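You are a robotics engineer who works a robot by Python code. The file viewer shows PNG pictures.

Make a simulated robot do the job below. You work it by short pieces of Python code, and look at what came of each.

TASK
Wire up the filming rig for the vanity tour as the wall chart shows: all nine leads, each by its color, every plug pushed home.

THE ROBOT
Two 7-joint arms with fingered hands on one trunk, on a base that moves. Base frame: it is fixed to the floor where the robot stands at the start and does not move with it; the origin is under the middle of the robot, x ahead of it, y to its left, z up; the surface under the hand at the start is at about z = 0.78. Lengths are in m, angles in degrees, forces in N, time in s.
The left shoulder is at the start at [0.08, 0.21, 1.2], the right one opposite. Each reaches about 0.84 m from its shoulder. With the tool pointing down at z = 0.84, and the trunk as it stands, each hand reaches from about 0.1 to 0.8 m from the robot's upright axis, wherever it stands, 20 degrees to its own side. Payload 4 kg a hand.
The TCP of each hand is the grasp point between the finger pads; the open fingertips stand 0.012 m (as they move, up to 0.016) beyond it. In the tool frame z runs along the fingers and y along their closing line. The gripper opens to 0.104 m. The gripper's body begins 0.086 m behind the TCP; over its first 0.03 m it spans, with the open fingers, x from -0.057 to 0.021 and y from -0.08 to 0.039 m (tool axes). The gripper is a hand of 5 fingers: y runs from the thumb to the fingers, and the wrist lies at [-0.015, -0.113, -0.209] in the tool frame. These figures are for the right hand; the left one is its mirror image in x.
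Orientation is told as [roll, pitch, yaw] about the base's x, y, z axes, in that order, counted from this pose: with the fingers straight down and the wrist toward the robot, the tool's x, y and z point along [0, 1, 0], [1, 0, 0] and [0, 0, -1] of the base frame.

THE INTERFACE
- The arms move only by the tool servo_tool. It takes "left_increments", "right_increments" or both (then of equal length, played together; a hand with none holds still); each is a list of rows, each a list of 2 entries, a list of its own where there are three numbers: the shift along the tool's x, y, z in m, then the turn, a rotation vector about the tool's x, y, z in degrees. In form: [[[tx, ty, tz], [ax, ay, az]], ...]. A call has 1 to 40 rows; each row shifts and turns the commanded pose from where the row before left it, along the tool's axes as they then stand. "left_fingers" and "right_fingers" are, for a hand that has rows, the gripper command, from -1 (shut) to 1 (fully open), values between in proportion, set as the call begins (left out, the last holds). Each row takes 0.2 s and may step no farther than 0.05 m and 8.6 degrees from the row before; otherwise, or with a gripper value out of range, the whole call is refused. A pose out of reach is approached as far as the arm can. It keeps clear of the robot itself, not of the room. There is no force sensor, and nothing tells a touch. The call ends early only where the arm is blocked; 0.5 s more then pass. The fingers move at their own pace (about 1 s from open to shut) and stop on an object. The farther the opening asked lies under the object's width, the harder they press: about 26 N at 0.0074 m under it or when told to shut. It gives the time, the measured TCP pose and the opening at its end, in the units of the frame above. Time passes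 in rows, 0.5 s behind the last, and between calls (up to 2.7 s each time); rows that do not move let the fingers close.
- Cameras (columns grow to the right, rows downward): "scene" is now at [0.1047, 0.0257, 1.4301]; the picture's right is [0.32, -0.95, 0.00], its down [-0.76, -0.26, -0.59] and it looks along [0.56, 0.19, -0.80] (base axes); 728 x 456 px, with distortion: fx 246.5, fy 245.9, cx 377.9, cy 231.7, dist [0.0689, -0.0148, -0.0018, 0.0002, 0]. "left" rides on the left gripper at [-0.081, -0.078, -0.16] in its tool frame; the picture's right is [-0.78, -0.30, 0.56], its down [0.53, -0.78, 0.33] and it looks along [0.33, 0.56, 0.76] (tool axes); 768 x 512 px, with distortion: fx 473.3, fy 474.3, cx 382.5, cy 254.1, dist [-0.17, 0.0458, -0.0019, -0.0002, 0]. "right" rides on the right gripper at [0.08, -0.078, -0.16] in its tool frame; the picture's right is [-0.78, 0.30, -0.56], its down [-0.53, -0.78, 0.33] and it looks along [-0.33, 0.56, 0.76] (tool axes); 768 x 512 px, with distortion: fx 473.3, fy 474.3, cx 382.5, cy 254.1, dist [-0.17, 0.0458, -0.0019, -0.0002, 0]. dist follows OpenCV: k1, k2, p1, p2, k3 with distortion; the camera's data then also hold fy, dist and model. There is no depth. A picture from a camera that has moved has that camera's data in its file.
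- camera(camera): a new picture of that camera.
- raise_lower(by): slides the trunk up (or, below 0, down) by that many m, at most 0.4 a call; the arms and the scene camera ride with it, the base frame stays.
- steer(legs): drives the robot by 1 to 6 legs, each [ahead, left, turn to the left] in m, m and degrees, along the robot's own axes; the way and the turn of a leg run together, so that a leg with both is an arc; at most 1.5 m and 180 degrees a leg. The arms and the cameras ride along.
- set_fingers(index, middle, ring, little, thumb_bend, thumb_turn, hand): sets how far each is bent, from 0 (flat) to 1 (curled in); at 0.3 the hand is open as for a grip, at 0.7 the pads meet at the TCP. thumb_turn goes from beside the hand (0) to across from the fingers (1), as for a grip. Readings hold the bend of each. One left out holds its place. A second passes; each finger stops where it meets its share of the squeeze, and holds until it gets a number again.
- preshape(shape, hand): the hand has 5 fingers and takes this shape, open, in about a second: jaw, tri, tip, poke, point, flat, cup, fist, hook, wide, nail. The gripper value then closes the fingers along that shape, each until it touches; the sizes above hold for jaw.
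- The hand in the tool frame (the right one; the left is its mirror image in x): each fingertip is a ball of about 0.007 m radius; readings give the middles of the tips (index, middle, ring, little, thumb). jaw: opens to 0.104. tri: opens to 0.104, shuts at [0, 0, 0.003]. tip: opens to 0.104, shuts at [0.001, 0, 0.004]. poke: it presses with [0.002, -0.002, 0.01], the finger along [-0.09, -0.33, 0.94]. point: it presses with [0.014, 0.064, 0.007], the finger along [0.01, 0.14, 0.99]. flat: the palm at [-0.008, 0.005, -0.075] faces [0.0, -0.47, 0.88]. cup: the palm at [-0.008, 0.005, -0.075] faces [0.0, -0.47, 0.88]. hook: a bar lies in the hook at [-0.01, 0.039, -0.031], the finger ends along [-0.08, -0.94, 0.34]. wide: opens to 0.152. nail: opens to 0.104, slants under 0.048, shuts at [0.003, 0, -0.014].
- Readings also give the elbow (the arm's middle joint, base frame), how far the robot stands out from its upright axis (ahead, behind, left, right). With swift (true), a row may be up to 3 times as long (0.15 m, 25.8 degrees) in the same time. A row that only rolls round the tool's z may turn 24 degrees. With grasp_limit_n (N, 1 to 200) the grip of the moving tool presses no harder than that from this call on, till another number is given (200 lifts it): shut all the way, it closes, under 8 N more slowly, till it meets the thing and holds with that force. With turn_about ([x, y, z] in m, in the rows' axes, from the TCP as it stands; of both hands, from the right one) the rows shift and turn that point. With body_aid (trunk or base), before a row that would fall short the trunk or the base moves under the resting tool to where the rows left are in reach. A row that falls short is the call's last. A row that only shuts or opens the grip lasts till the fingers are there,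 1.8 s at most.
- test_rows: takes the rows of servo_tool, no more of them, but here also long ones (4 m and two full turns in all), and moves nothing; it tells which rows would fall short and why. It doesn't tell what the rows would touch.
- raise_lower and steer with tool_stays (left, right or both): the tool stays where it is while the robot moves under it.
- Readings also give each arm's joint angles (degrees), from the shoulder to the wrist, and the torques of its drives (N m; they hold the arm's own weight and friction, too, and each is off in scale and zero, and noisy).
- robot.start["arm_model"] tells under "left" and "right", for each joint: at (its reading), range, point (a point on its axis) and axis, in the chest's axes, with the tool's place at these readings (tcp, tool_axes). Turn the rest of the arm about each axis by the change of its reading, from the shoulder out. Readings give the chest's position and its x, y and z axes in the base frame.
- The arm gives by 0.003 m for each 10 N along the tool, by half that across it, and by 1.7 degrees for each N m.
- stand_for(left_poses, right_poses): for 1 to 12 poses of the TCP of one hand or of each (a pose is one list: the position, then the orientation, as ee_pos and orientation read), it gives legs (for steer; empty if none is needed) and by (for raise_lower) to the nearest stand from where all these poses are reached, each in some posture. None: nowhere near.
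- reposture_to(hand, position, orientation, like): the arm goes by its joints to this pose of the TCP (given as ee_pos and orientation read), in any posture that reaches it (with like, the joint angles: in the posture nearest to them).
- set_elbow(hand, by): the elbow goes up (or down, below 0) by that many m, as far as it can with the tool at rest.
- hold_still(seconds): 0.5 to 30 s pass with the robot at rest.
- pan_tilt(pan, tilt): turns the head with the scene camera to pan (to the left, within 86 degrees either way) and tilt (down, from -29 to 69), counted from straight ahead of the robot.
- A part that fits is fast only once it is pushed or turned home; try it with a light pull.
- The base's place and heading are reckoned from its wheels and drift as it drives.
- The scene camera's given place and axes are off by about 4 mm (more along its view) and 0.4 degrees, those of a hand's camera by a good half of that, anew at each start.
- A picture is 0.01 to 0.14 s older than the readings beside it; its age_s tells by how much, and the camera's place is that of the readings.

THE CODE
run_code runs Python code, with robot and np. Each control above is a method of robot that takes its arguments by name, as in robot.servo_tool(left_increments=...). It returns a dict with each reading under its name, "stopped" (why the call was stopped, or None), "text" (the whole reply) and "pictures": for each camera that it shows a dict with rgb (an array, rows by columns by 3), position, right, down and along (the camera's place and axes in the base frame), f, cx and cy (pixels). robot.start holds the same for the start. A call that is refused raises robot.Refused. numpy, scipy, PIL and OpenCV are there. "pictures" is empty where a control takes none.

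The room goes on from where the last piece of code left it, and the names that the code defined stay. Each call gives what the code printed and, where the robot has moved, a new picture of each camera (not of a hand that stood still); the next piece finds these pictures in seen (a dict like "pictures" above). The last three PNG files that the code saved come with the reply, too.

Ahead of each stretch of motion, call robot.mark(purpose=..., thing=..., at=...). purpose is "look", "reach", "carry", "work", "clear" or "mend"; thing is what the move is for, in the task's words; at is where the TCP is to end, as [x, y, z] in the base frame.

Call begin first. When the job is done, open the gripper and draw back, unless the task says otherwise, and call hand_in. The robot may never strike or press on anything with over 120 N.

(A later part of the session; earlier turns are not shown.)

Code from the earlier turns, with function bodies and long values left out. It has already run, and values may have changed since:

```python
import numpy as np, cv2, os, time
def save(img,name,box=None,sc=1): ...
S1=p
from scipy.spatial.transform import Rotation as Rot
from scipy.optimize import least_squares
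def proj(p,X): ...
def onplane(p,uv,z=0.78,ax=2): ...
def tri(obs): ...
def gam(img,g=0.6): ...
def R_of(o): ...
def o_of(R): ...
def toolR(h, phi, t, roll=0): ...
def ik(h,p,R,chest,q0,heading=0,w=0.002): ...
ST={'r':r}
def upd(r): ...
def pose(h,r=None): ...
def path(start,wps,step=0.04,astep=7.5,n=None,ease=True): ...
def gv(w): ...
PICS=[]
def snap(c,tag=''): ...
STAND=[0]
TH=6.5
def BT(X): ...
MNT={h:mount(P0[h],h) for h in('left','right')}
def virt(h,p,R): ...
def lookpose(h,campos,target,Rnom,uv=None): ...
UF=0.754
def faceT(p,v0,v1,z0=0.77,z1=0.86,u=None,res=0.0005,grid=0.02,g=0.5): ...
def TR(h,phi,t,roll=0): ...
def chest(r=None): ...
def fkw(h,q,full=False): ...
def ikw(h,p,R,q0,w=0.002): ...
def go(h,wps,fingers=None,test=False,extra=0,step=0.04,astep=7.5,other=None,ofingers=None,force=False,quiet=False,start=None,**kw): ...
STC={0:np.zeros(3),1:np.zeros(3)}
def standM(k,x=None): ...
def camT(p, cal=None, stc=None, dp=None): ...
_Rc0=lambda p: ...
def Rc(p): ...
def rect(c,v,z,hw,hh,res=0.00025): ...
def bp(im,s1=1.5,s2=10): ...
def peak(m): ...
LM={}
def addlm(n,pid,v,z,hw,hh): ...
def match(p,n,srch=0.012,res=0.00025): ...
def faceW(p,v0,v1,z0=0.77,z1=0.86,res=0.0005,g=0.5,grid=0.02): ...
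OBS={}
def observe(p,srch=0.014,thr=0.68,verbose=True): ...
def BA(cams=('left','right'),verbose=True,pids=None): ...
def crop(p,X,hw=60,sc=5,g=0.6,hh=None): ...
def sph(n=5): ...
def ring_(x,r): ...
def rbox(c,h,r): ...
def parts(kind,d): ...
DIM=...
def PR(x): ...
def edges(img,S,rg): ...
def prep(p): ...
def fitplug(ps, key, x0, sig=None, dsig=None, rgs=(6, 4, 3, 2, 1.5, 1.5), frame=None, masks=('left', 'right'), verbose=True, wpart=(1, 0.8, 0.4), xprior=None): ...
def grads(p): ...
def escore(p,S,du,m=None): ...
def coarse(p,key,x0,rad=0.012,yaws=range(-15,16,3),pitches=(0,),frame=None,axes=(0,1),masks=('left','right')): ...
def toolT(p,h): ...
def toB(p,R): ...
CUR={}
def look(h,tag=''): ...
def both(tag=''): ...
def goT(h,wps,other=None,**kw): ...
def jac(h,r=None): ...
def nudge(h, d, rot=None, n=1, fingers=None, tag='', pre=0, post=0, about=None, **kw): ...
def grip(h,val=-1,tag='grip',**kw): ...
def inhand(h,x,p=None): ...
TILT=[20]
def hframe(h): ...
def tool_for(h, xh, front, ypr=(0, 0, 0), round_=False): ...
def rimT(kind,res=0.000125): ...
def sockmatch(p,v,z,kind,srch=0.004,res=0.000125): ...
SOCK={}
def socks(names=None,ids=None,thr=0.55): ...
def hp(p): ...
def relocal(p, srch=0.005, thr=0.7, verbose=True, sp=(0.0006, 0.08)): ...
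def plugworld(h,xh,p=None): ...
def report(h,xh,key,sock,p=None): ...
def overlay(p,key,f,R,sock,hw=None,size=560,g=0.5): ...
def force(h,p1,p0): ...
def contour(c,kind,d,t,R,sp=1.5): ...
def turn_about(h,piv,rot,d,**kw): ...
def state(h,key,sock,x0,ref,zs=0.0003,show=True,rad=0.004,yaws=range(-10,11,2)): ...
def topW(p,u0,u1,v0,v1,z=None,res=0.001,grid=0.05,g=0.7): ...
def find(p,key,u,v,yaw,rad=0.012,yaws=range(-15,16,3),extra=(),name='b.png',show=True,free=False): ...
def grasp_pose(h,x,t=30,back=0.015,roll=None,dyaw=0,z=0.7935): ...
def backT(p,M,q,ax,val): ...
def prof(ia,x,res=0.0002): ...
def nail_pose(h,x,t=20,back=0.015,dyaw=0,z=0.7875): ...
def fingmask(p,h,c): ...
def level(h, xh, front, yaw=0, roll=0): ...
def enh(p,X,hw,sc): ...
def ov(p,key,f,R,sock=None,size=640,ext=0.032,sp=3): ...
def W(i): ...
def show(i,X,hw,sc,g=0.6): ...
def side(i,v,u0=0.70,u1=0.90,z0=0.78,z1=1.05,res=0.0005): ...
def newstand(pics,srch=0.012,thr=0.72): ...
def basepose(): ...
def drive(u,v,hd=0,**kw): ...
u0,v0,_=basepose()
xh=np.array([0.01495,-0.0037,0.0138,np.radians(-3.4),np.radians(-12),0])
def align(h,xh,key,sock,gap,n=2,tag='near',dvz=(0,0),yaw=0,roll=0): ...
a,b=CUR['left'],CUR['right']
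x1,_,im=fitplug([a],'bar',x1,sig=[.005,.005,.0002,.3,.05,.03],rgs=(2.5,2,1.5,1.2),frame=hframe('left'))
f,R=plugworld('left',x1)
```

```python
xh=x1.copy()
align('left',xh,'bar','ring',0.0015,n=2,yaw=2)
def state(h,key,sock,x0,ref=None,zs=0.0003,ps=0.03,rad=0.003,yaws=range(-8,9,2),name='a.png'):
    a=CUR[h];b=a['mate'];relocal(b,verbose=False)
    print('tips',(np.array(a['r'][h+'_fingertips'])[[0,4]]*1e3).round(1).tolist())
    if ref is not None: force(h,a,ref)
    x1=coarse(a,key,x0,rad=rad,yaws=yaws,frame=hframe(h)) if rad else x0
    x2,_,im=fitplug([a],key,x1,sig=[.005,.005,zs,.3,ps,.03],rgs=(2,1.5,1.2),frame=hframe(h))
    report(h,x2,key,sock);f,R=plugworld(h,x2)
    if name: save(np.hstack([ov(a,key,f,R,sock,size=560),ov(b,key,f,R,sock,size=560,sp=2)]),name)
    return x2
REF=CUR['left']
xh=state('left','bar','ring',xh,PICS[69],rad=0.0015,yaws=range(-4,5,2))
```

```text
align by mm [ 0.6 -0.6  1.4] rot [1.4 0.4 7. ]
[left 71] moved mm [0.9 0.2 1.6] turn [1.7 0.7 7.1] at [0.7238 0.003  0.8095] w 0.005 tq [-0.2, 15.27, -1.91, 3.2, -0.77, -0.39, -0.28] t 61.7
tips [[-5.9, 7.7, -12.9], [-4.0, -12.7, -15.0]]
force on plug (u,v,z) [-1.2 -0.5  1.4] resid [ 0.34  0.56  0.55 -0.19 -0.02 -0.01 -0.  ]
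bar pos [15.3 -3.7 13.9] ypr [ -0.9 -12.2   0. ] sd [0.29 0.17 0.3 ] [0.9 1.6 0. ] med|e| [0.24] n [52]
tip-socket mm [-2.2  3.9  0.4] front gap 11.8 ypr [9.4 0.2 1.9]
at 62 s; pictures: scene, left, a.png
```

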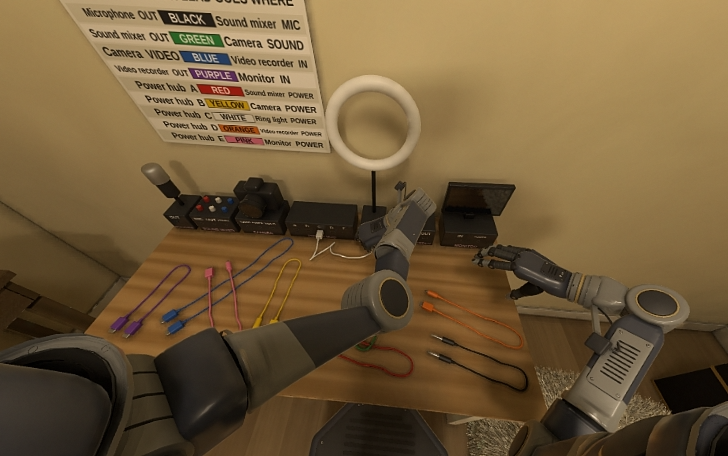

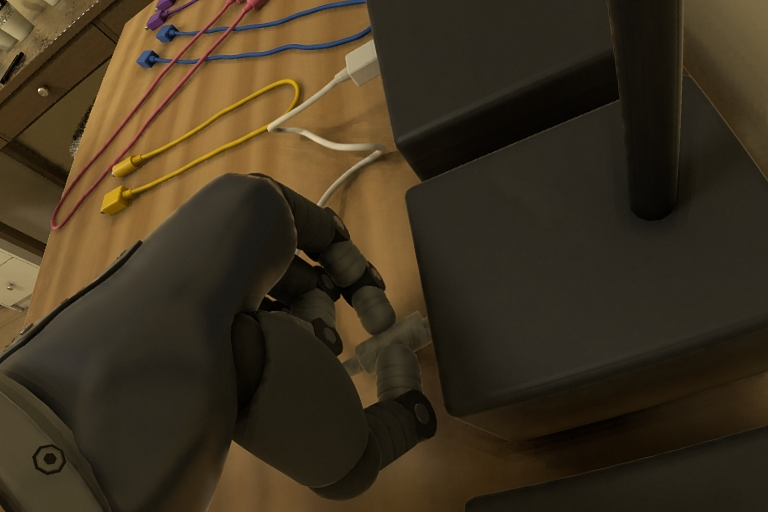

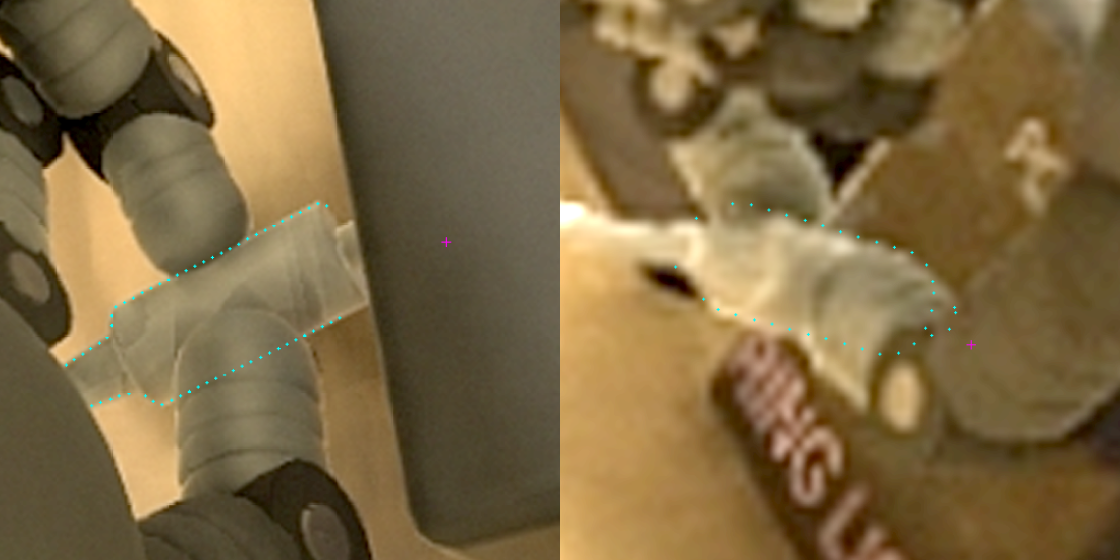

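```python
ims=[enh(CUR['left'],hp(CUR['left'])[0]+[0,0,0.015],65,3)[0]]
for k in range(2):
    r=upd(robot.hold_still(seconds=0.5));a,b=both('rest');ims.append(enh(a,hp(a)[0]+[0,0,0.015],65,3)[0]);print((np.array(r['left_fingertips'])[[0,4]]*1e3).round(1).tolist(),r['clock'])
save(np.hstack(ims),'b.png');relocal(b)
x1=xh.copy();x1[4]=np.radians(-16);x1[3]=np.radians(-3)
x1,_,im=fitplug([a,b],'bar',x1,sig=[.005,.005,.002,.3,.2,.03],rgs=(2,1.5,1.2),frame=hframe('left'))
f,R=plugworld('left',x1);report('left',x1,'bar','ring')
save(np.hstack([ov(a,'bar',f,R,'ring'),ov(b,'bar',f,R,'ring',sp=2)]),'a.png')
```

```text
[[-6.1, 7.7, -13.4], [-6.9, -13.3, -14.9]] 62.8
[[-6.1, 7.7, -13.4], [-6.9, -13.3, -14.9]] 63.4
pic 76 right labels 10 shift mm [-0.1  0.  -0.2] rot [-0.02 -0.04 -0.02] res 0.12
bar pos [15.8 -3.2 13.3] ypr [  0.3 -13.6   0. ] sd [0.29 0.68 1.45] [1.8 3.6 0. ] med|e| [0.09, 0.37] n [30, 11]
tip-socket mm [-1.9  4.6 -0.1] front gap 11.5 ypr [10.6 -1.2  2.2]
at 63 s; pictures: scene, b.png, a.png
```

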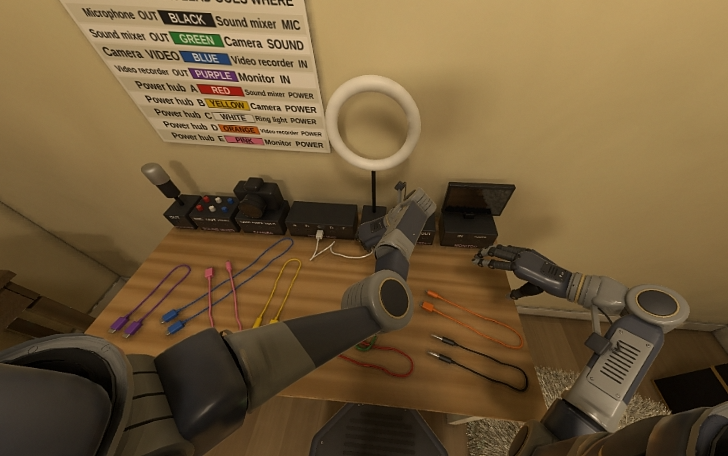

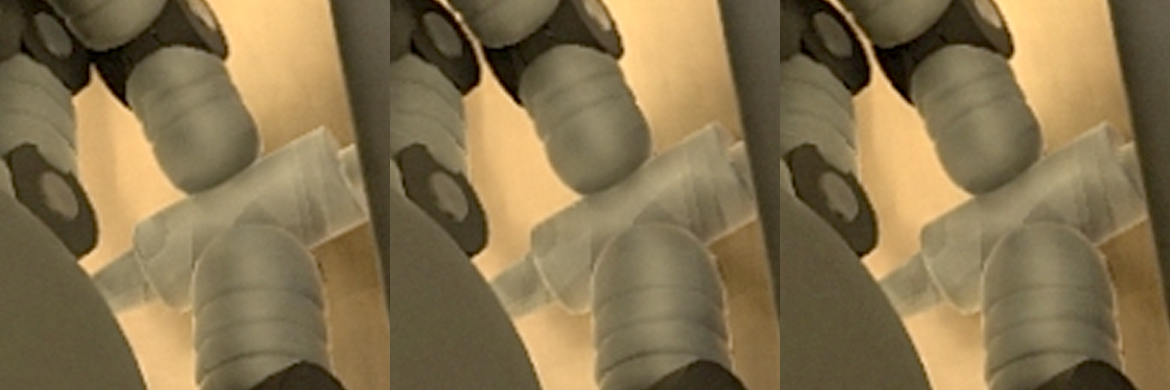

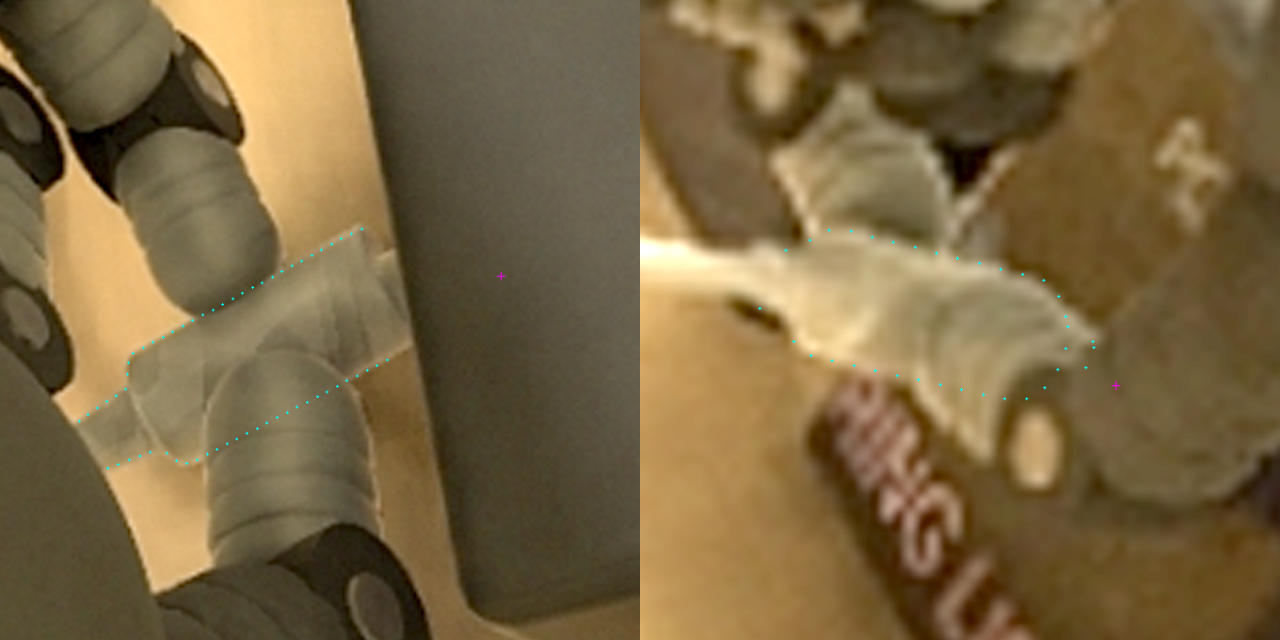

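```python
xh=x1.copy()
align('left',xh,'bar','ring',0.0015,n=3,yaw=3)
xh=state('left','bar','ring',xh,PICS[69],rad=0.002,yaws=range(-8,5,2))
```

```text
align by mm [ 0.3 -0.8  0.6] rot [-2.3  1.  -7.6]
[left 77] moved mm [-0.8 -1.8  1.7] turn [-2.2  0.6 -7.5] at [0.723  0.0013 0.8111] w 0.0054 tq [-0.44, 14.54, -3.04, 3.38, -0.88, -0.14, -0.26] t 64.3
tips [[-6.1, 7.7, -13.4], [-4.6, -12.7, -15.2]]
force on plug (u,v,z) [-0.2 -0.3  1.3] resid [-0.13 -0.33 -0.39 -0.16 -0.03  0.   -0.02]
bar pos [15.8 -3.3 13.4] ypr [  0.2 -13.2   0. ] sd [0.18 0.15 0.29] [0.9 1.5 0. ] med|e| [0.17] n [64]
tip-socket mm [-2.7 -0.6  1.3] front gap 12.4 ypr [2.9 0.1 0. ]
at 64 s; pictures: scene, left, a.png
```

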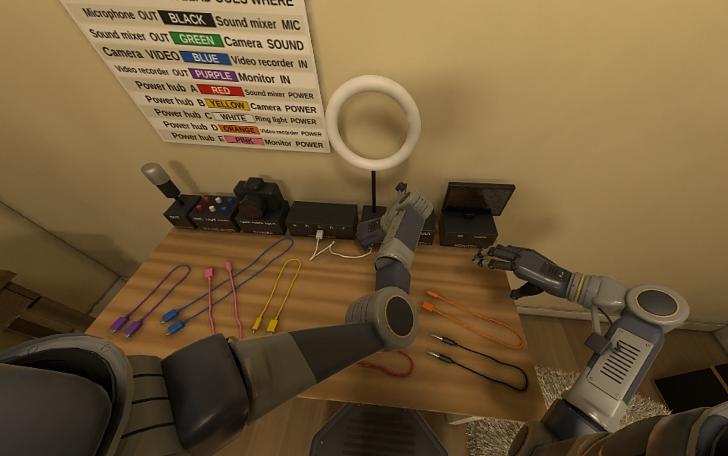

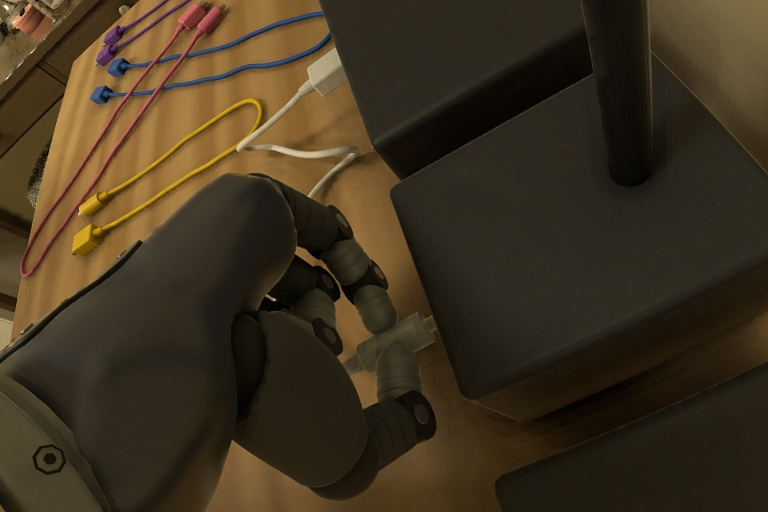

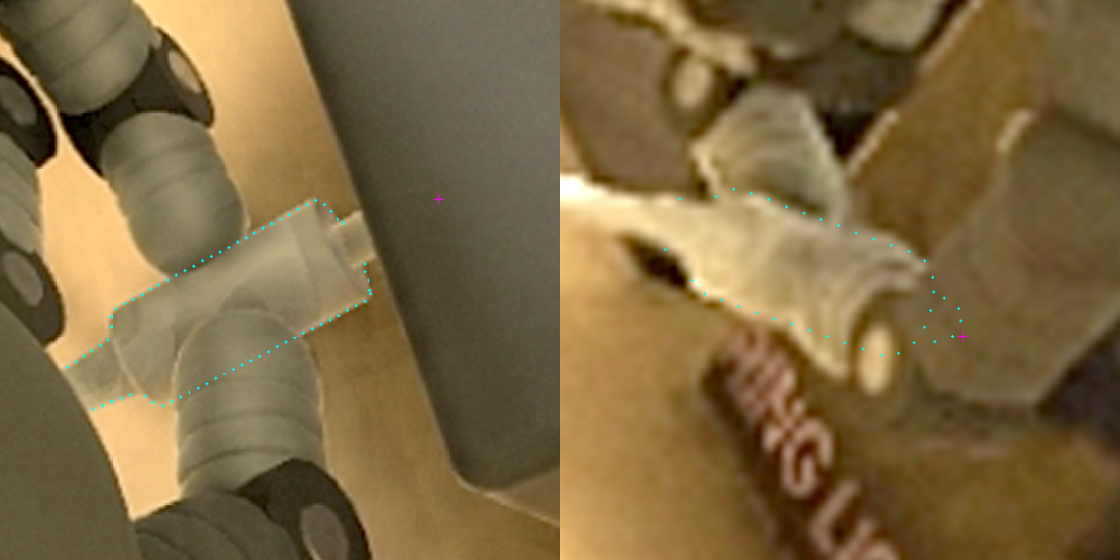

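```python
def seq(h,steps,tag='',fingers=None,**kw):
    # steps: list of (d, rot or None, n[, pivot]) in the table frame, chained, one call
    p0=dict(robot.camera(camera=h)['pictures'][h],cam=h,stand=STAND[0]);p,R=hp(p0);P,Q=p.copy(),R.copy();rows=[]
    for st in steps:
        d,rot,n=st[:3];M=np.eye(3) if rot is None else Rot.from_rotvec(np.radians(rot)).as_matrix()
        piv=st[3] if len(st)>3 else P
        P2=M@(P-piv)+piv+np.array(d);Q2=M@Q;rows+=path((P,Q),[(P2,Q2)],n=n,ease=False);P,Q=P2,Q2
    a={h+'_increments':rows};tx=robot.test_rows(**a)['text']
    if 'every row is in reach' not in tx: raise RuntimeError(tx[:500])
    if fingers is not None:a[h+'_fingers']=fingers
    r=upd(robot.servo_tool(**a,**kw));both(tag);q,S_=hp(CUR[h])
    print('[%s %d] asked'%(h,CUR[h]['id']),((P-p)*1e3).round(1),'moved',((q-p)*1e3).round(1),'turn',np.degrees(Rot.from_matrix(S_@R.T).as_rotvec()).round(1),'at',q.round(4),'w',r[h+'_width'],'t',r['clock'])
    return r
REF=CUR['left']
seq('left',[([0.002,0.0005,-0.0013],None,1),([0.010,0,-0.0005],None,4)],tag='push')
xh=state('left','bar','ring',xh,REF,rad=0.004,yaws=range(-12,7,2))
```

```text
[left 79] asked [12.   0.5 -1.8] moved [ 9.1  2.3 -3.4] turn [0.2 0.1 0.1] at [0.7322 0.0035 0.8077] w 0.0055 t 65.7
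tips [[-6.1, 7.7, -13.4], [-2.9, -13.7, -14.3]]
force on plug (u,v,z) [ 8.2  0.2 -1.7] resid [ 0.84  0.89  0.31 -0.46  0.06 -0.04 -0.04]
bar pos [13.9 -3.2 13.4] ypr [ -0.8 -13.3   0. ] sd [0.29 0.71 0.3 ] [1.9 1.7 0. ] med|e| [0.07] n [24]
tip-socket mm [ 4.6  1.5 -1.8] front gap 5.0 ypr [ 2.1  0.  -0. ]
at 66 s; pictures: scene, left, a.png
```

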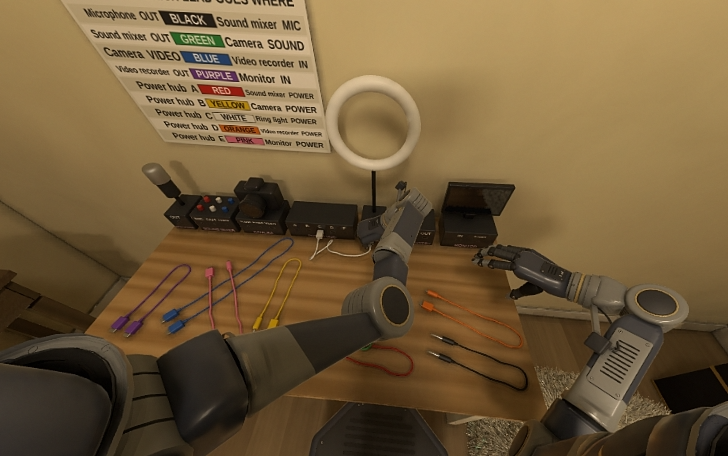

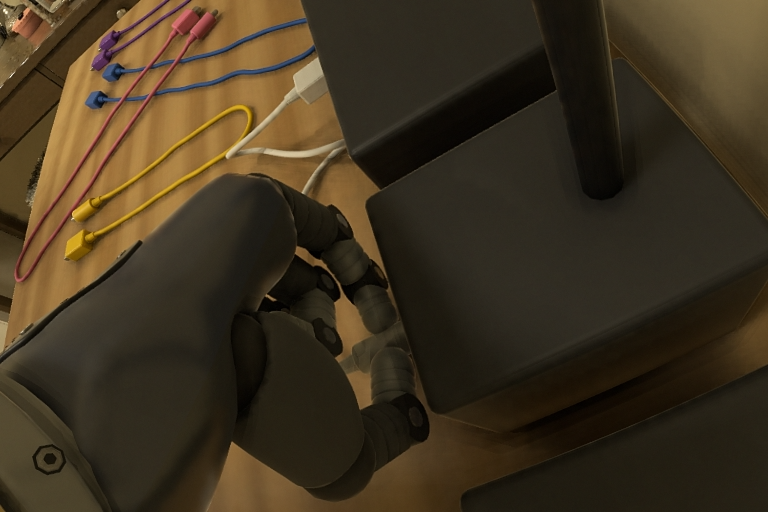

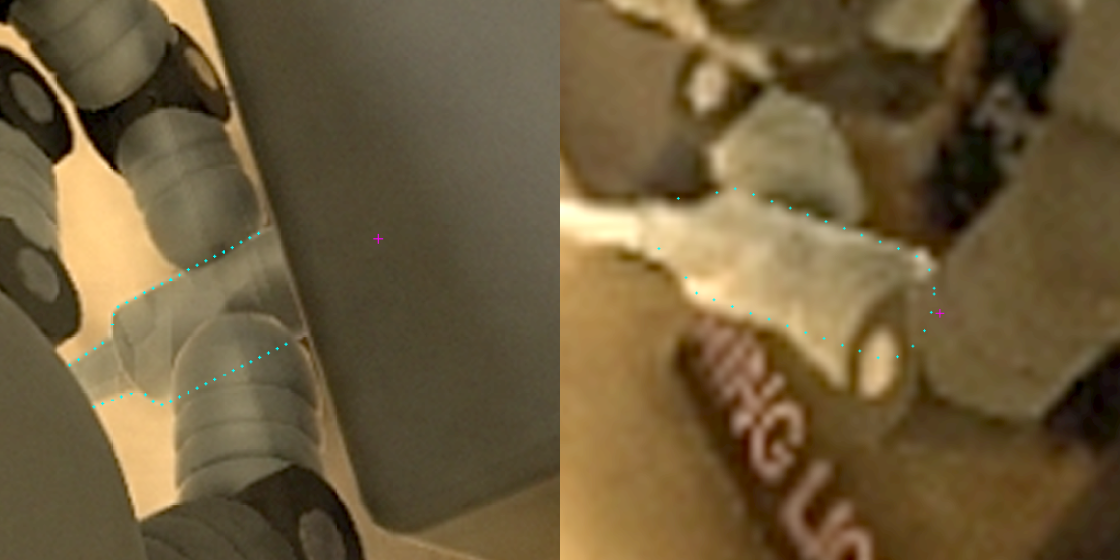

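```python
seq('left',[([0.0095,-0.0012,0.0015],None,4)],tag='push2')
xh=state('left','bar','ring',xh,REF,rad=0.002,yaws=range(-4,5,2))
```

```text
[left 81] asked [ 9.5 -1.2  1.5] moved [ 9.  -0.6  1.2] turn [ 0.   0.1 -0. ] at [0.7412 0.0029 0.8088] w 0.0054 t 66.9
tips [[-5.6, 8.4, -12.7], [-2.2, -13.0, -14.6]]
force on plug (u,v,z) [11.6 -1.2 -1.1] resid [ 0.92  1.11  0.63 -0.65  0.02 -0.04 -0.01]
bar pos [10.3 -3.7 13.4] ypr [ -2.3 -13.6   0. ] sd [0.35 0.48 0.3 ] [1.5 1.7 0. ] med|e| [0.1] n [32]
tip-socket mm [10.2 -0.1  0.3] front gap -0.5 ypr [ 0.6 -0.2 -0.4]
at 67 s; pictures: scene, left, a.png
```

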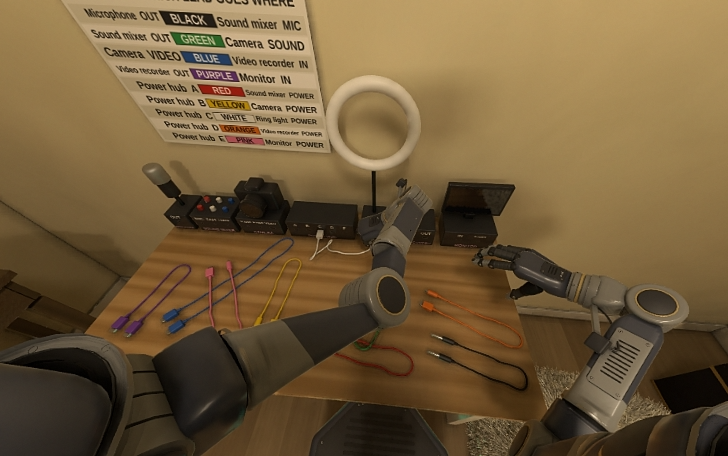

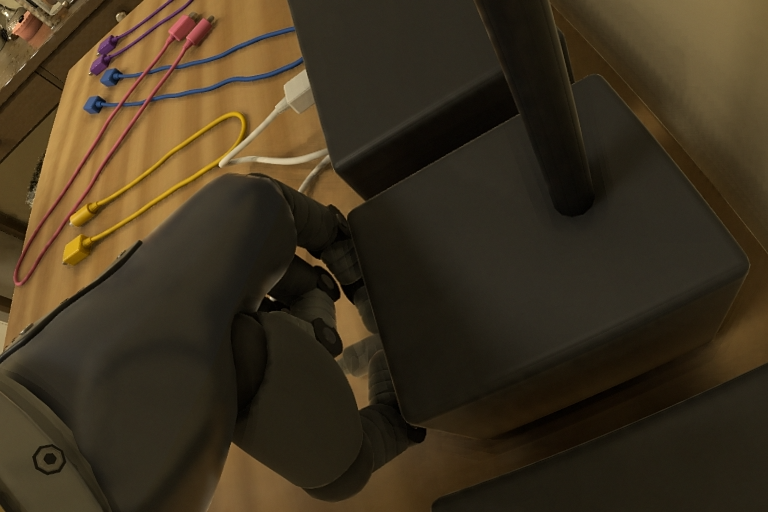

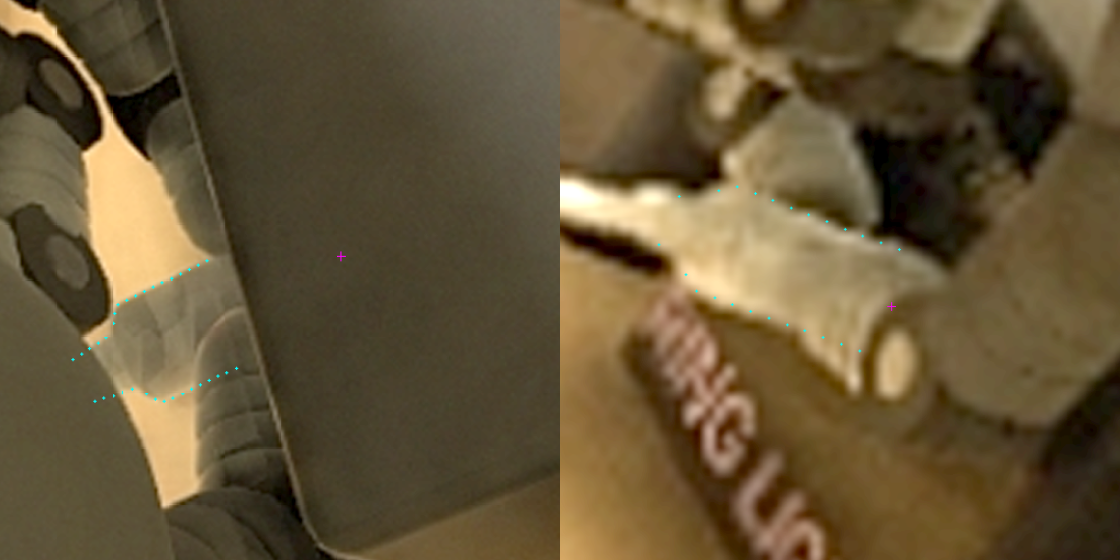

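```python
seq('left',[([-0.006,0,0],None,1)],tag='ease');force('left',CUR['left'],REF)
robot.mark(purpose="clear",thing="white lead, round plug",at=toB([0.66,0.05,0.87],np.eye(3))[0].tolist())
p,R=hp(CUR['left'])
r=goT('left',[(p+[-0.001,0,0.001],R,0.0007),(p+[-0.008,0,0.03],R,0.015),(p+[-0.06,0.02,0.06],toolR('left',-20,25))],fingers=gv(0.026),tag='off')
a,b=CUR['left'],CUR['right'];relocal(a);relocal(b)
xw,_,im=fitplug([a,b],'bar',np.r_[SOCK['ring'],0,0,0],sig=[.005,.002,.002,.1,.1,.1],rgs=(3,2,1.5,1.5))
save(im,'a.png')
```

```text
[left 83] asked [-6.  0.  0.] moved [-0.5 -1.1  1.4] turn [-0.1 -0.2 -0.3] at [0.7407 0.0018 0.8102] w 0.0049 t 67.5
force on plug (u,v,z) [-0.7 -1.3  2. ] resid [ 0.47  0.62  0.51  0.09  0.11 -0.04  0.06]
[left 85] rows 9 err mm [-0.7 -0.3  0. ] deg 0.4 at [0.68   0.0215 0.8703] w 0.0267 q [-76, 41, 68, 90, -69, -72, 82] elb [ 0.26 -0.05  0.97] t 70.6
pic 85 left labels 10 shift mm [-0.1  0.6 -0.2] rot [ 0.04 -0.02 -0.01] res 0.2
pic 86 right labels 9 shift mm [0.3 0.1 0.1] rot [0.02 0.07 0.04] res 0.13
bar pos [753.6  -0.1 819.4] ypr [1.2 0.7 0. ] sd [0.17 0.14 0.4 ] [0.4 1.3 0. ] med|e| [0.22, 0.21] n [97, 35]
at 71 s; pictures: scene, left, a.png
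```

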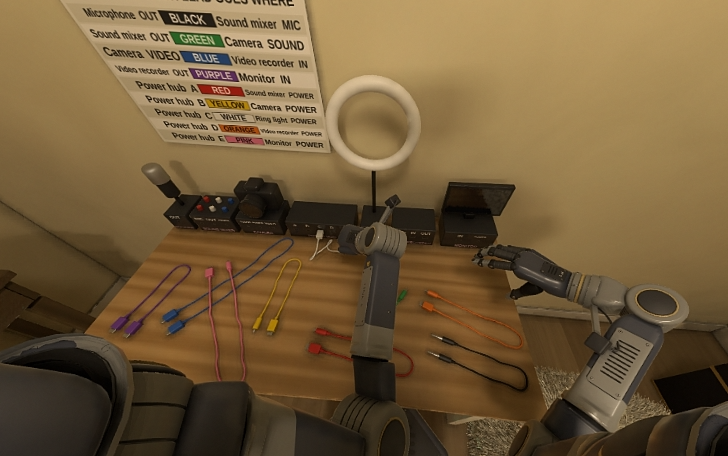

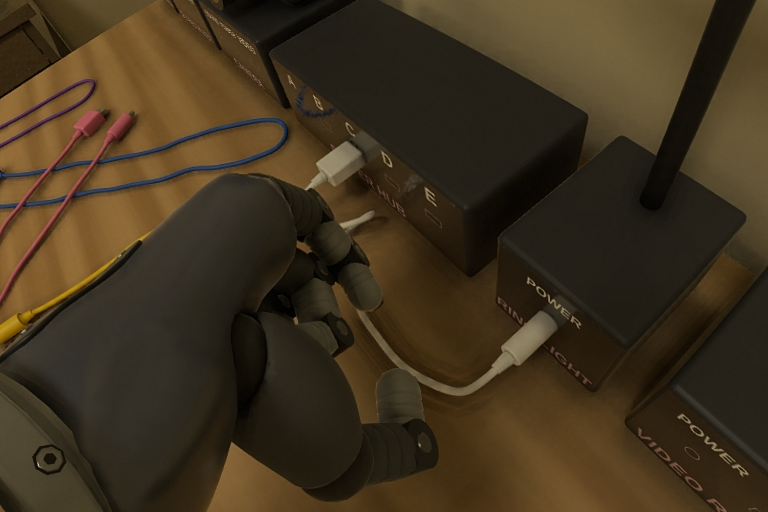

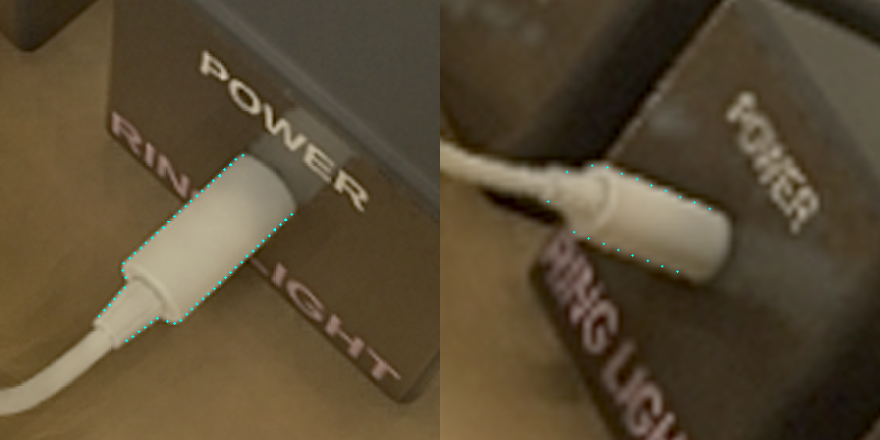

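```python
DONE={'C':753.4,'ring':753.6}
ps=[CUR['right'],PICS[12]]
xo=find(CUR['right'],'usb',0.548,-0.158,69,rad=0.015,extra=[PICS[12]],name='a.png')
xob=find(CUR['right'],'bar',0.586,-0.175,69,rad=0.015,extra=[PICS[12]],name='b.png')
c=camT(snap('scene'));print('cabinet',onplane(c,[(0,272),(45,300),(92,318),(60,345)],0.75).round(2).tolist(),onplane(c,[(0,272),(45,300),(92,318),(60,345)],0.0).round(2).tolist())
def reach(h,p,R,u,v,hd=0,z=1.2,seed=None):
    seeds=[seed] if seed is not None else [[-40,40,45,70,-60,-70,90],[0,35,0,80,10,-60,0],[40,30,-30,90,60,-80,-70]]
    best=None
    for q in seeds:
        o=ik(h,p,R,np.array([u,v,z]),np.array(q,float),heading=hd)
        if best is None or o[1]*1e3+o[2]-o[3]*0.01<best[1]*1e3+best[2]-best[3]*0.01: best=o
    return '%s miss %.3f/%.0f margin %.0f'%(best[0].round(0).astype(int).tolist(),best[1],best[2],best[3])
for n,p,R in (('D',[0.738,0.13,0.825],toolR('right',-5,30)),('obar',[0.58,-0.19,0.775],toolR('right',69,8)),('recP',[0.742,-0.09,0.81],toolR('right',0,8,15)),('pinkU',[0.60,0.47,0.79],toolR('right',30,30)),('pinkB',[0.62,0.425,0.775],toolR('right',30,8)),('monP',[0.742,-0.337,0.81],toolR('right',0,8))):
    print(n,reach('right',p,R,0.145,0.27))
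```

```text
usb pos [ 543.5 -160.3  784.9] ypr [67.6 -0.2 -0.5] sd [0.16 0.2  0.25] [0.3 0.5 0.6] med|e| [0.24, 0.21] n [103, 139]
bar pos [ 582.3 -176.4  785.3] ypr [67.8  0.3 -0. ] sd [0.25 0.23 0.32] [0.4 0.6 0. ] med|e| [0.32, 0.19] n [69, 105]
cabinet [[0.57, 1.09, 0.75], [0.5, 0.89, 0.75], [0.46, 0.72, 0.75], [0.39, 0.74, 0.75]] [[0.92, 2.36, 0.0], [0.77, 1.92, 0.0], [0.68, 1.58, 0.0], [0.54, 1.62, 0.0]]
D [-56, 48, 64, 61, -86, -71, 117] miss 0.000/0 margin 44
obar [40, 14, 8, 87, 21, -71, -26] miss 0.000/0 margin 44
recP [-17, 60, 73, 56, -71, -68, 62] miss 0.000/0 margin 47
pinkU [-74, 47, 28, 38, -67, -80, 135] miss 0.000/0 margin 33
pinkB [-65, 60, 52, 23, -82, -83, 117] miss 0.000/0 margin 21
monP [25, 63, 32, 20, -59, -55, 69] miss 0.000/0 margin 18
at 71 s; pictures: a.png, b.png
```

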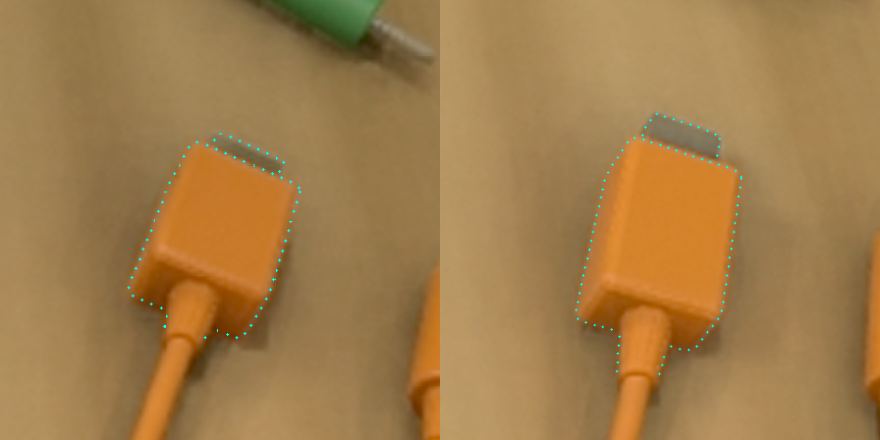

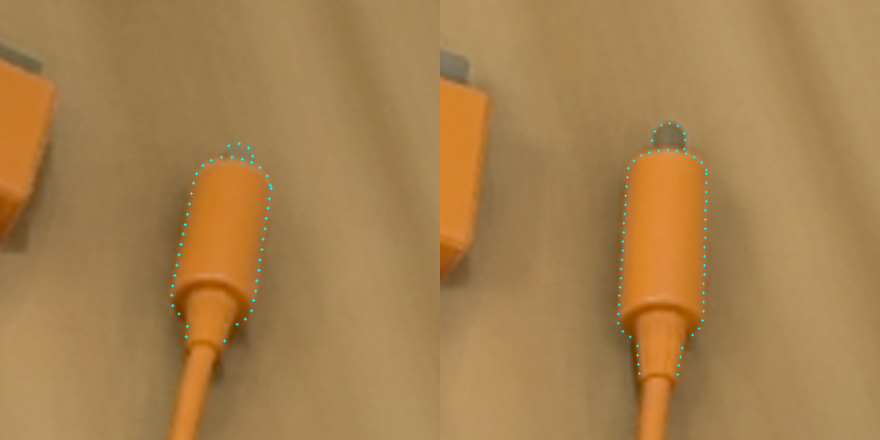

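```python
Sx=dict(S1,cam='scene',stand=0)
ims=[gam(cv2.resize(p['rgb'][y:y+150,0:150],None,fx=3,fy=3,interpolation=cv2.INTER_CUBIC),0.45) for p,y in((PICS[0],140),(Sx,280),(PICS[-1],230))]
save(np.hstack(ims),'a.png')
```

```text
at 71 s; pictures: a.png
```

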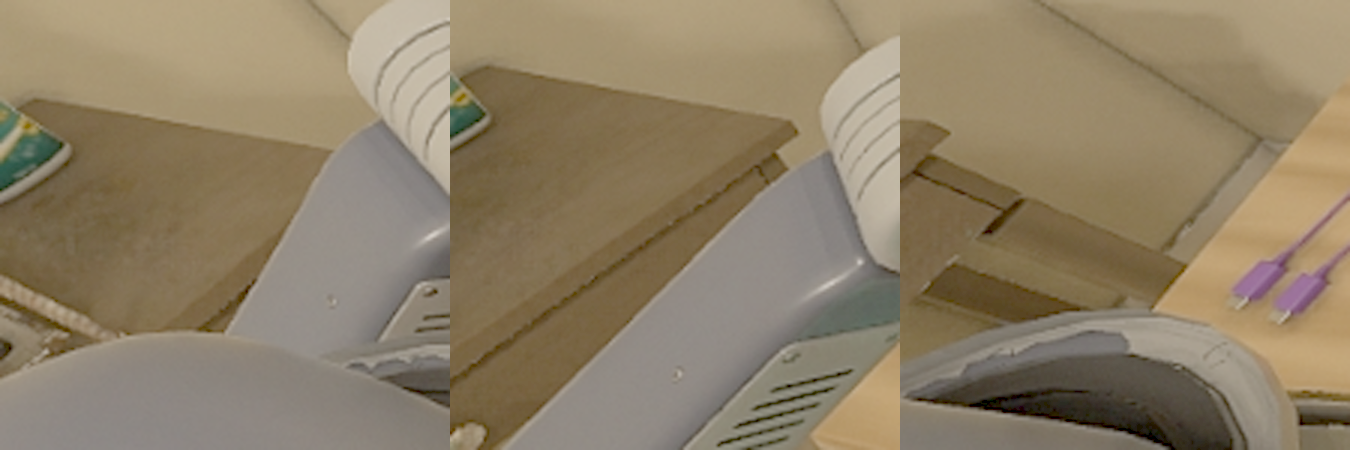

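```python
print(tri([(camT(Sx),((795-450)/3,280+122/3)),(camT(PICS[-1]),((945-900)/3,230+124/3))]),onplane(camT(Sx),[((795-450)/3,280+122/3),(0,280+340/3)],0.76))
def relpose(pr,Rr):
    u,v,hd=basepose();M=Rot.from_euler('z',hd,degrees=True).as_matrix();return np.array([u,v,0])+M@pr,M@Rr
pl,Rl=lookpose('left',np.array([0.24,0.46,1.06]),[0.58,0.10,0.80],R_of([0,-25,-50]));print(pl,o_of(Rl),reach('left',pl,Rl,0,0))
LW=(pl,Rl)
r=upd(robot.preshape(shape='tip',hand='right'))
TILT[0]=30
g,R=grasp_pose('right',xo,back=0.017)
robot.mark(purpose="reach",thing="orange lead, flat plug",at=toB(g,R)[0].tolist())
pL,RL=hp(CUR['left'])
r=goT('right',[(g+[-0.003,-0.008,0.045],R)],other=[(np.array([0.58,0.2,0.93]),toolR('left',-80,10)),relpose(*LW)],fingers=gv(0.030),tag='hover')
print(r['right_fingertips'],r['left_joint angles'],BT(r['left_elbow']))
a=CUR['right'];relocal(a)
xo=find(a,'usb',xo[0],xo[1],np.degrees(xo[3]),rad=0.004,extra=[PICS[86],PICS[12]])
```

```text
(array([0.5878, 1.0803, 0.739 ]), [[0.4, 1.4], [-1.6, -1.4]]) [[0.5794 1.0582 0.76  ]
 [0.3261 1.0791 0.76  ]]
[0.3838 0.3941 0.9478] [ -2.0689 -25.4388 -52.7408] [91, 42, -49, 83, 97, -101, -71] miss 0.000/0 margin 14
[right 89] rows 19 err mm [-0.2 -1.3  0.6] deg 0.38 at [ 0.5331 -0.187   0.8391] w 0.0293 q [31, -28, -28, 124, 4, -54, 20] elb [ 0.09 -0.2   0.94] t 77.6
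[[0.0, 0.0215, 0.0035], [-0.0089, -0.0033, -0.0467], [-0.0252, -0.0071, -0.056], [-0.0361, -0.0078, -0.0613], [0.0002, -0.0228, 0.0029]] [73.9, 34.0, -19.9, 83.3, 82.2, -115.2, -71.3] [0.2611 0.2911 0.9432]
pic 89 right labels 9 shift mm [ 0.4  0.1 -0.8] rot [-0.04 -0.07  0.03] res 0.16
usb pos [ 543.3 -160.6  785.2] ypr [67.7 -0.5 -0.7] sd [0.09 0.07 0.13] [0.2 0.5 0.6] med|e| [0.18, 0.31, 0.22] n [116, 102, 140]
at 78 s; pictures: scene, right, left, b.png
```

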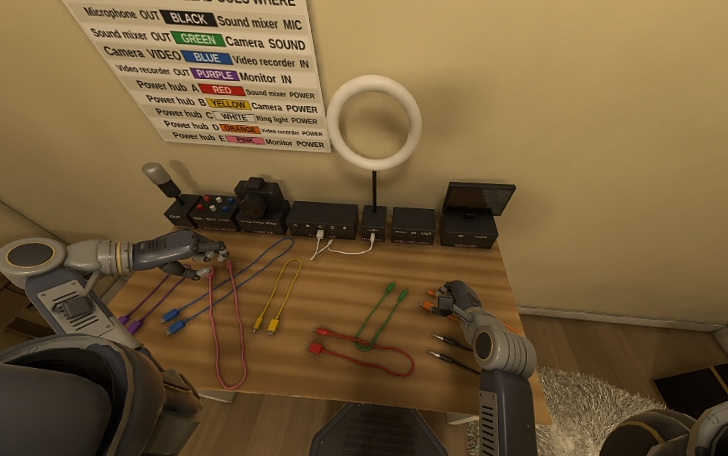

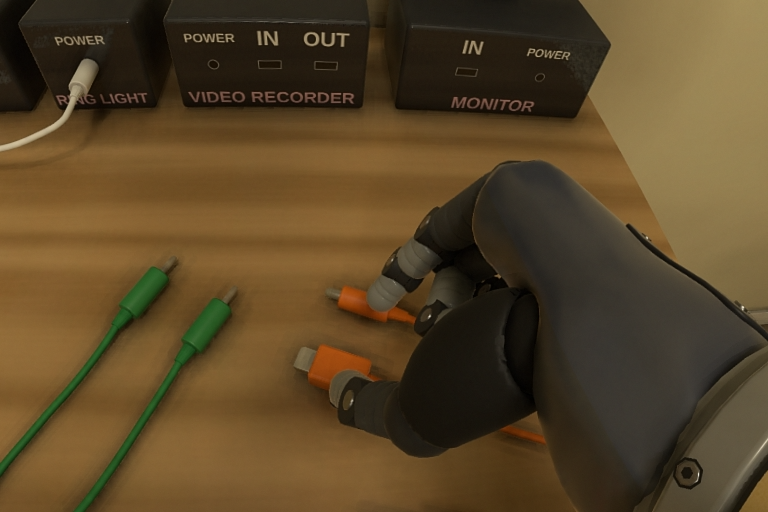

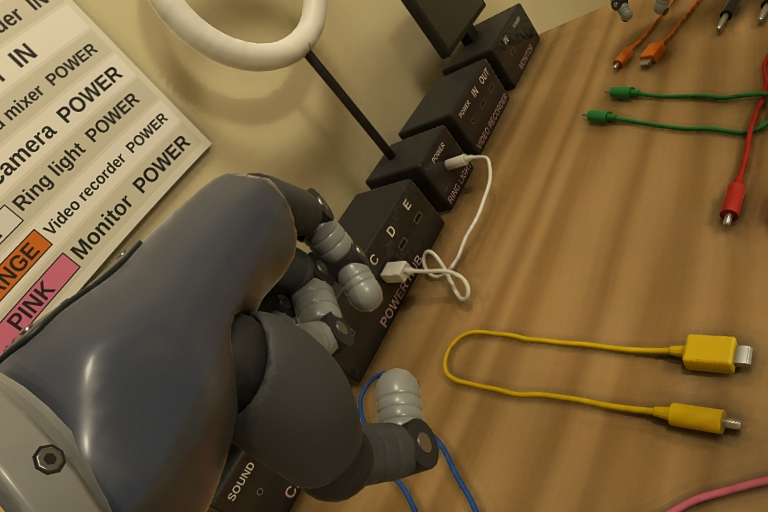

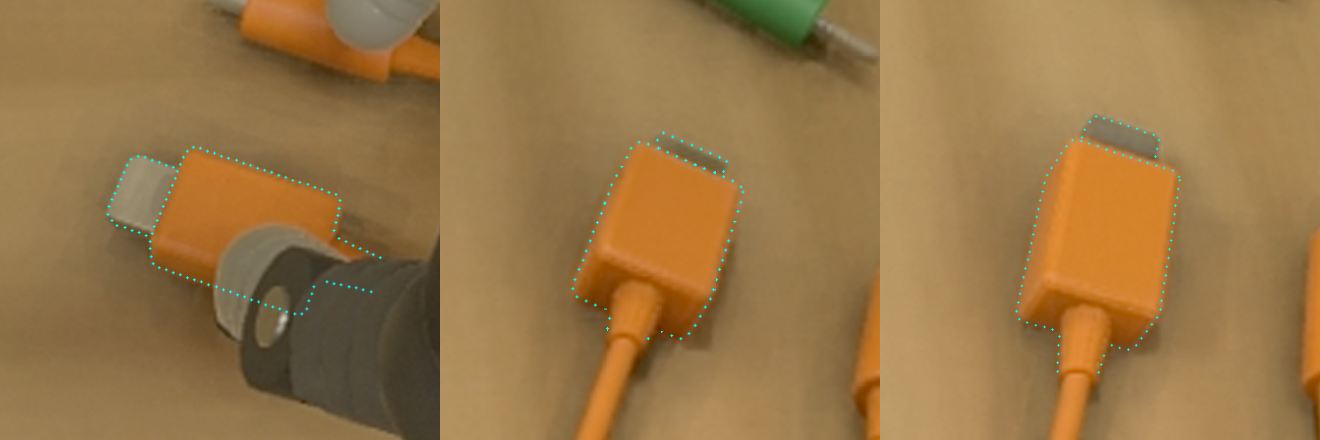

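```python
relocal(CUR['left'])
use=[1,2,3,5,6,7,9,11,13,19,21,22,37,39,43,45,50,59,68,85,86,88,89]
print([(i,len(OBS.get(i,{}))) for i in use])
t0=time.time();out=BA(pids=[i for i in use if OBS.get(i)]);print(time.time()-t0)
for h in('left','right'):
    ts=[];Rs=[];last=None
    for p in PICS:
        if p['cam']==h and p['r'][h+'_ee_pos']!=last:
            last=p['r'][h+'_ee_pos'];tp,R=pose(h,p['r']);ts.append(R.T@(p['position']-tp));Rs.append(R.T@Rc(p))
    print(h,len(ts),(np.mean(ts,0)*1e3).round(2),(np.std(ts,0)*1e3).round(2),(MNT[h][0]*1e3).round(2))
    if h=='right': MNT[h]=(np.mean(ts,0),Rot.from_matrix(Rs).mean().as_matrix())
p=PICS[89];c=camT(p);tp,R=hp(p);im,M=crop(p,tp,90,4);im=im.copy()
for t in np.array(p['r']['right_fingertips'])[[0,4]]:
    X=tp+R@t;uv=proj(c,X)[0];cv2.circle(im,tuple(np.round(M@[*uv,1]).astype(int).tolist()),int(4*0.007*c['f']/np.linalg.norm(X-c['position'])),(0,255,255),1)
save(im,'a.png')
xo=find(p,'usb',xo[0],xo[1],np.degrees(xo[3]),rad=0.002,extra=[PICS[86]],show=False,free=True)
socks(ids=use,thr=0.6)
```

```text
pic 88 left labels 12 shift mm [0.6 0.3 0.8] rot [ 0.07 -0.06  0.1 ] res 0.22
[(1, 8), (2, 11), (3, 16), (5, 10), (6, 17), (7, 10), (9, 9), (11, 7), (13, 5), (19, 7), (21, 3), (22, 12), (37, 6), (39, 9), (43, 7), (45, 5), (50, 8), (59, 5), (68, 8), (85, 10), (86, 9), (88, 12), (89, 9)]
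left [-1.42 -1.94  1.47] [-0.003  0.078  0.034] sd [0.26 0.4  0.46] [0.045 0.043 0.049]
right [-0.85  2.91  1.68] [-0.131  0.067 -0.163] sd [0.51 0.52 0.64] [0.06  0.051 0.054]
stand 0 [3.52 0.44] -0.183 sd [0.48 0.47]
stand 1 [3.6  0.07] -0.194 sd [0.19 0.24]
stand 2 [2.65 0.52] -0.157 sd [0.3  0.35]
z sd 0.58 rms {1: 0.06, 2: 0.07, 3: 0.06, 5: 0.04, 6: 0.05, 7: 0.04, 9: 0.02, 11: 0.1, 13: 0.06, 19: 0.12, 21: 0.16, 22: 0.04, 37: 0.06, 39: 0.08, 43: 0.09, 45: 0.1, 50: 0.14, 59: 0.04, 68: 0.05, 85: 0.07, 86: 0.03, 88: 0.08, 89: 0.08}
2.9103994369506836
left 41 [ -79.99  -77.94 -158.8 ] [0.8  0.84 0.89] [ -80.3   -77.82 -158.43]
right 40 [  80.36  -78.71 -160.81] [0.57 0.58 0.61] [  80.74  -79.13 -160.77]
usb pos [ 543.9 -160.6  784.5] ypr [67.8 -0.7 -1.7] sd [0.11 0.07 0.19] [0.3 0.6 1.1] med|e| [0.13, 0.33] n [115, 104]
A [250.34 818.33] 1(0.74 0.0 0.3) 5(0.69 -0.1 -0.0) 7(0.66 -0.0 -0.0) 43(0.83 0.2 0.0)
B [210.33 818.32] 1(0.73 -0.1 0.1) 5(0.70 -0.1 -0.1) 7(0.67 -0.0 0.0) 39(0.86 0.4 -0.1) 43(0.82 0.2 -0.0) 50(0.70 0.0 0.1)
C [170.29 818.28] 1(0.72 -0.1 0.0) 5(0.73 -0.2 -0.1) 6(0.63 0.4 0.1) 7(0.70 0.0 -0.1) 22(0.60 0.5 0.1)
D [130.31 818.15] 1(0.68 -0.2 0.0) 5(0.73 -0.3 -0.0) 6(0.68 0.2 0.3) 7(0.73 -0.2 0.0) 22(0.64 0.3 0.3) 37(0.67 0.2 -1.0) 85(0.64 0.6 -0.4) 88(0.70 -0.6 -0.1)
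E [ 90.22 818.09] 1(0.73 -0.3 -0.0) 2(0.62 0.0 -0.2) 3(0.60 0.2 0.7) 5(0.73 -0.3 -0.0) 6(0.71 0.1 0.4) 7(0.71 -0.2 0.0) 22(0.72 0.3 0.3) 37(0.70 -0.0 -1.1) 85(0.70 0.4 -0.5) 88(0.75 -0.6 0.0)
ring [ -0.09 818.16] 2(0.66 0.1 -0.4) 3(0.64 0.3 0.2) 6(0.65 0.0 0.3) 7(0.63 -0.0 -0.0) 9(0.69 -0.1 0.0) 22(0.77 0.3 0.1) 39(0.73 -0.1 -0.0) 43(0.81 0.1 -0.2) 45(0.78 -0.1 0.0) 50(0.76 -0.0 -0.0) 59(0.73 0.0 0.1)
recP [-90.18 818.07] 3(0.61 0.4 0.3) 6(0.69 0.2 0.2) 9(0.73 -0.3 -0.0) 11(0.80 0.0 -0.2) 13(0.74 0.0 -0.0) 19(0.75 -0.1 -0.1) 22(0.77 0.4 0.1) 39(0.77 -0.3 0.0) 43(0.77 -0.3 -0.0) 45(0.74 -0.3 -0.0) 50(0.74 -0.3 0.0) 68(0.72 0.1 0.3) 85(0.75 -0.1 -0.6) 86(0.74 0.2 0.2) 89(0.77 0.3 0.2)
recI [-130.29  818.14] 3(0.66 0.3 0.4) 6(0.77 0.3 0.1) 9(0.68 -0.4 0.1) 11(0.79 0.0 -0.2) 13(0.77 -0.0 -0.1) 19(0.80 -0.1 -0.2) 22(0.77 0.3 0.1) 39(0.77 -0.3 -0.0) 43(0.76 -0.4 -0.2) 45(0.77 -0.2 -0.1) 50(0.76 -0.5 -0.1) 68(0.73 0.5 0.1) 86(0.72 0.4 0.0) 89(0.81 0.2 0.2)
recO [-170.51  818.07] 3(0.68 0.4 0.3) 9(0.65 -0.1 -0.1) 11(0.79 0.0 -0.2) 13(0.78 -0.0 -0.1) 19(0.79 0.0 -0.1) 39(0.74 -0.2 0.0) 45(0.74 -0.2 -0.1) 50(0.74 -0.5 0.0) 68(0.72 0.6 0.1) 86(0.73 0.6 0.0) 89(0.79 0.3 0.1)
monI [-275.68  818.04] 6(0.76 0.3 0.1) 9(0.60 -0.3 -0.1) 11(0.73 -0.2 -0.2) 19(0.74 -0.1 -0.1) 22(0.77 0.4 0.2) 89(0.78 0.1 0.1)
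monP [-335.57  818.1 ] 11(0.61 -0.7 -0.3) 68(0.74 0.3 0.1) 86(0.78 0.3 0.1) 89(0.76 -0.3 -0.1)
camV [330.44 818.28] 5(0.66 0.0 0.0)
camP [370.77 818.18] 5(0.62 0.0 0.0)
camS [410.74 818.24] 88(0.71 0.0 0.0)
at 78 s; pictures: a.png
```

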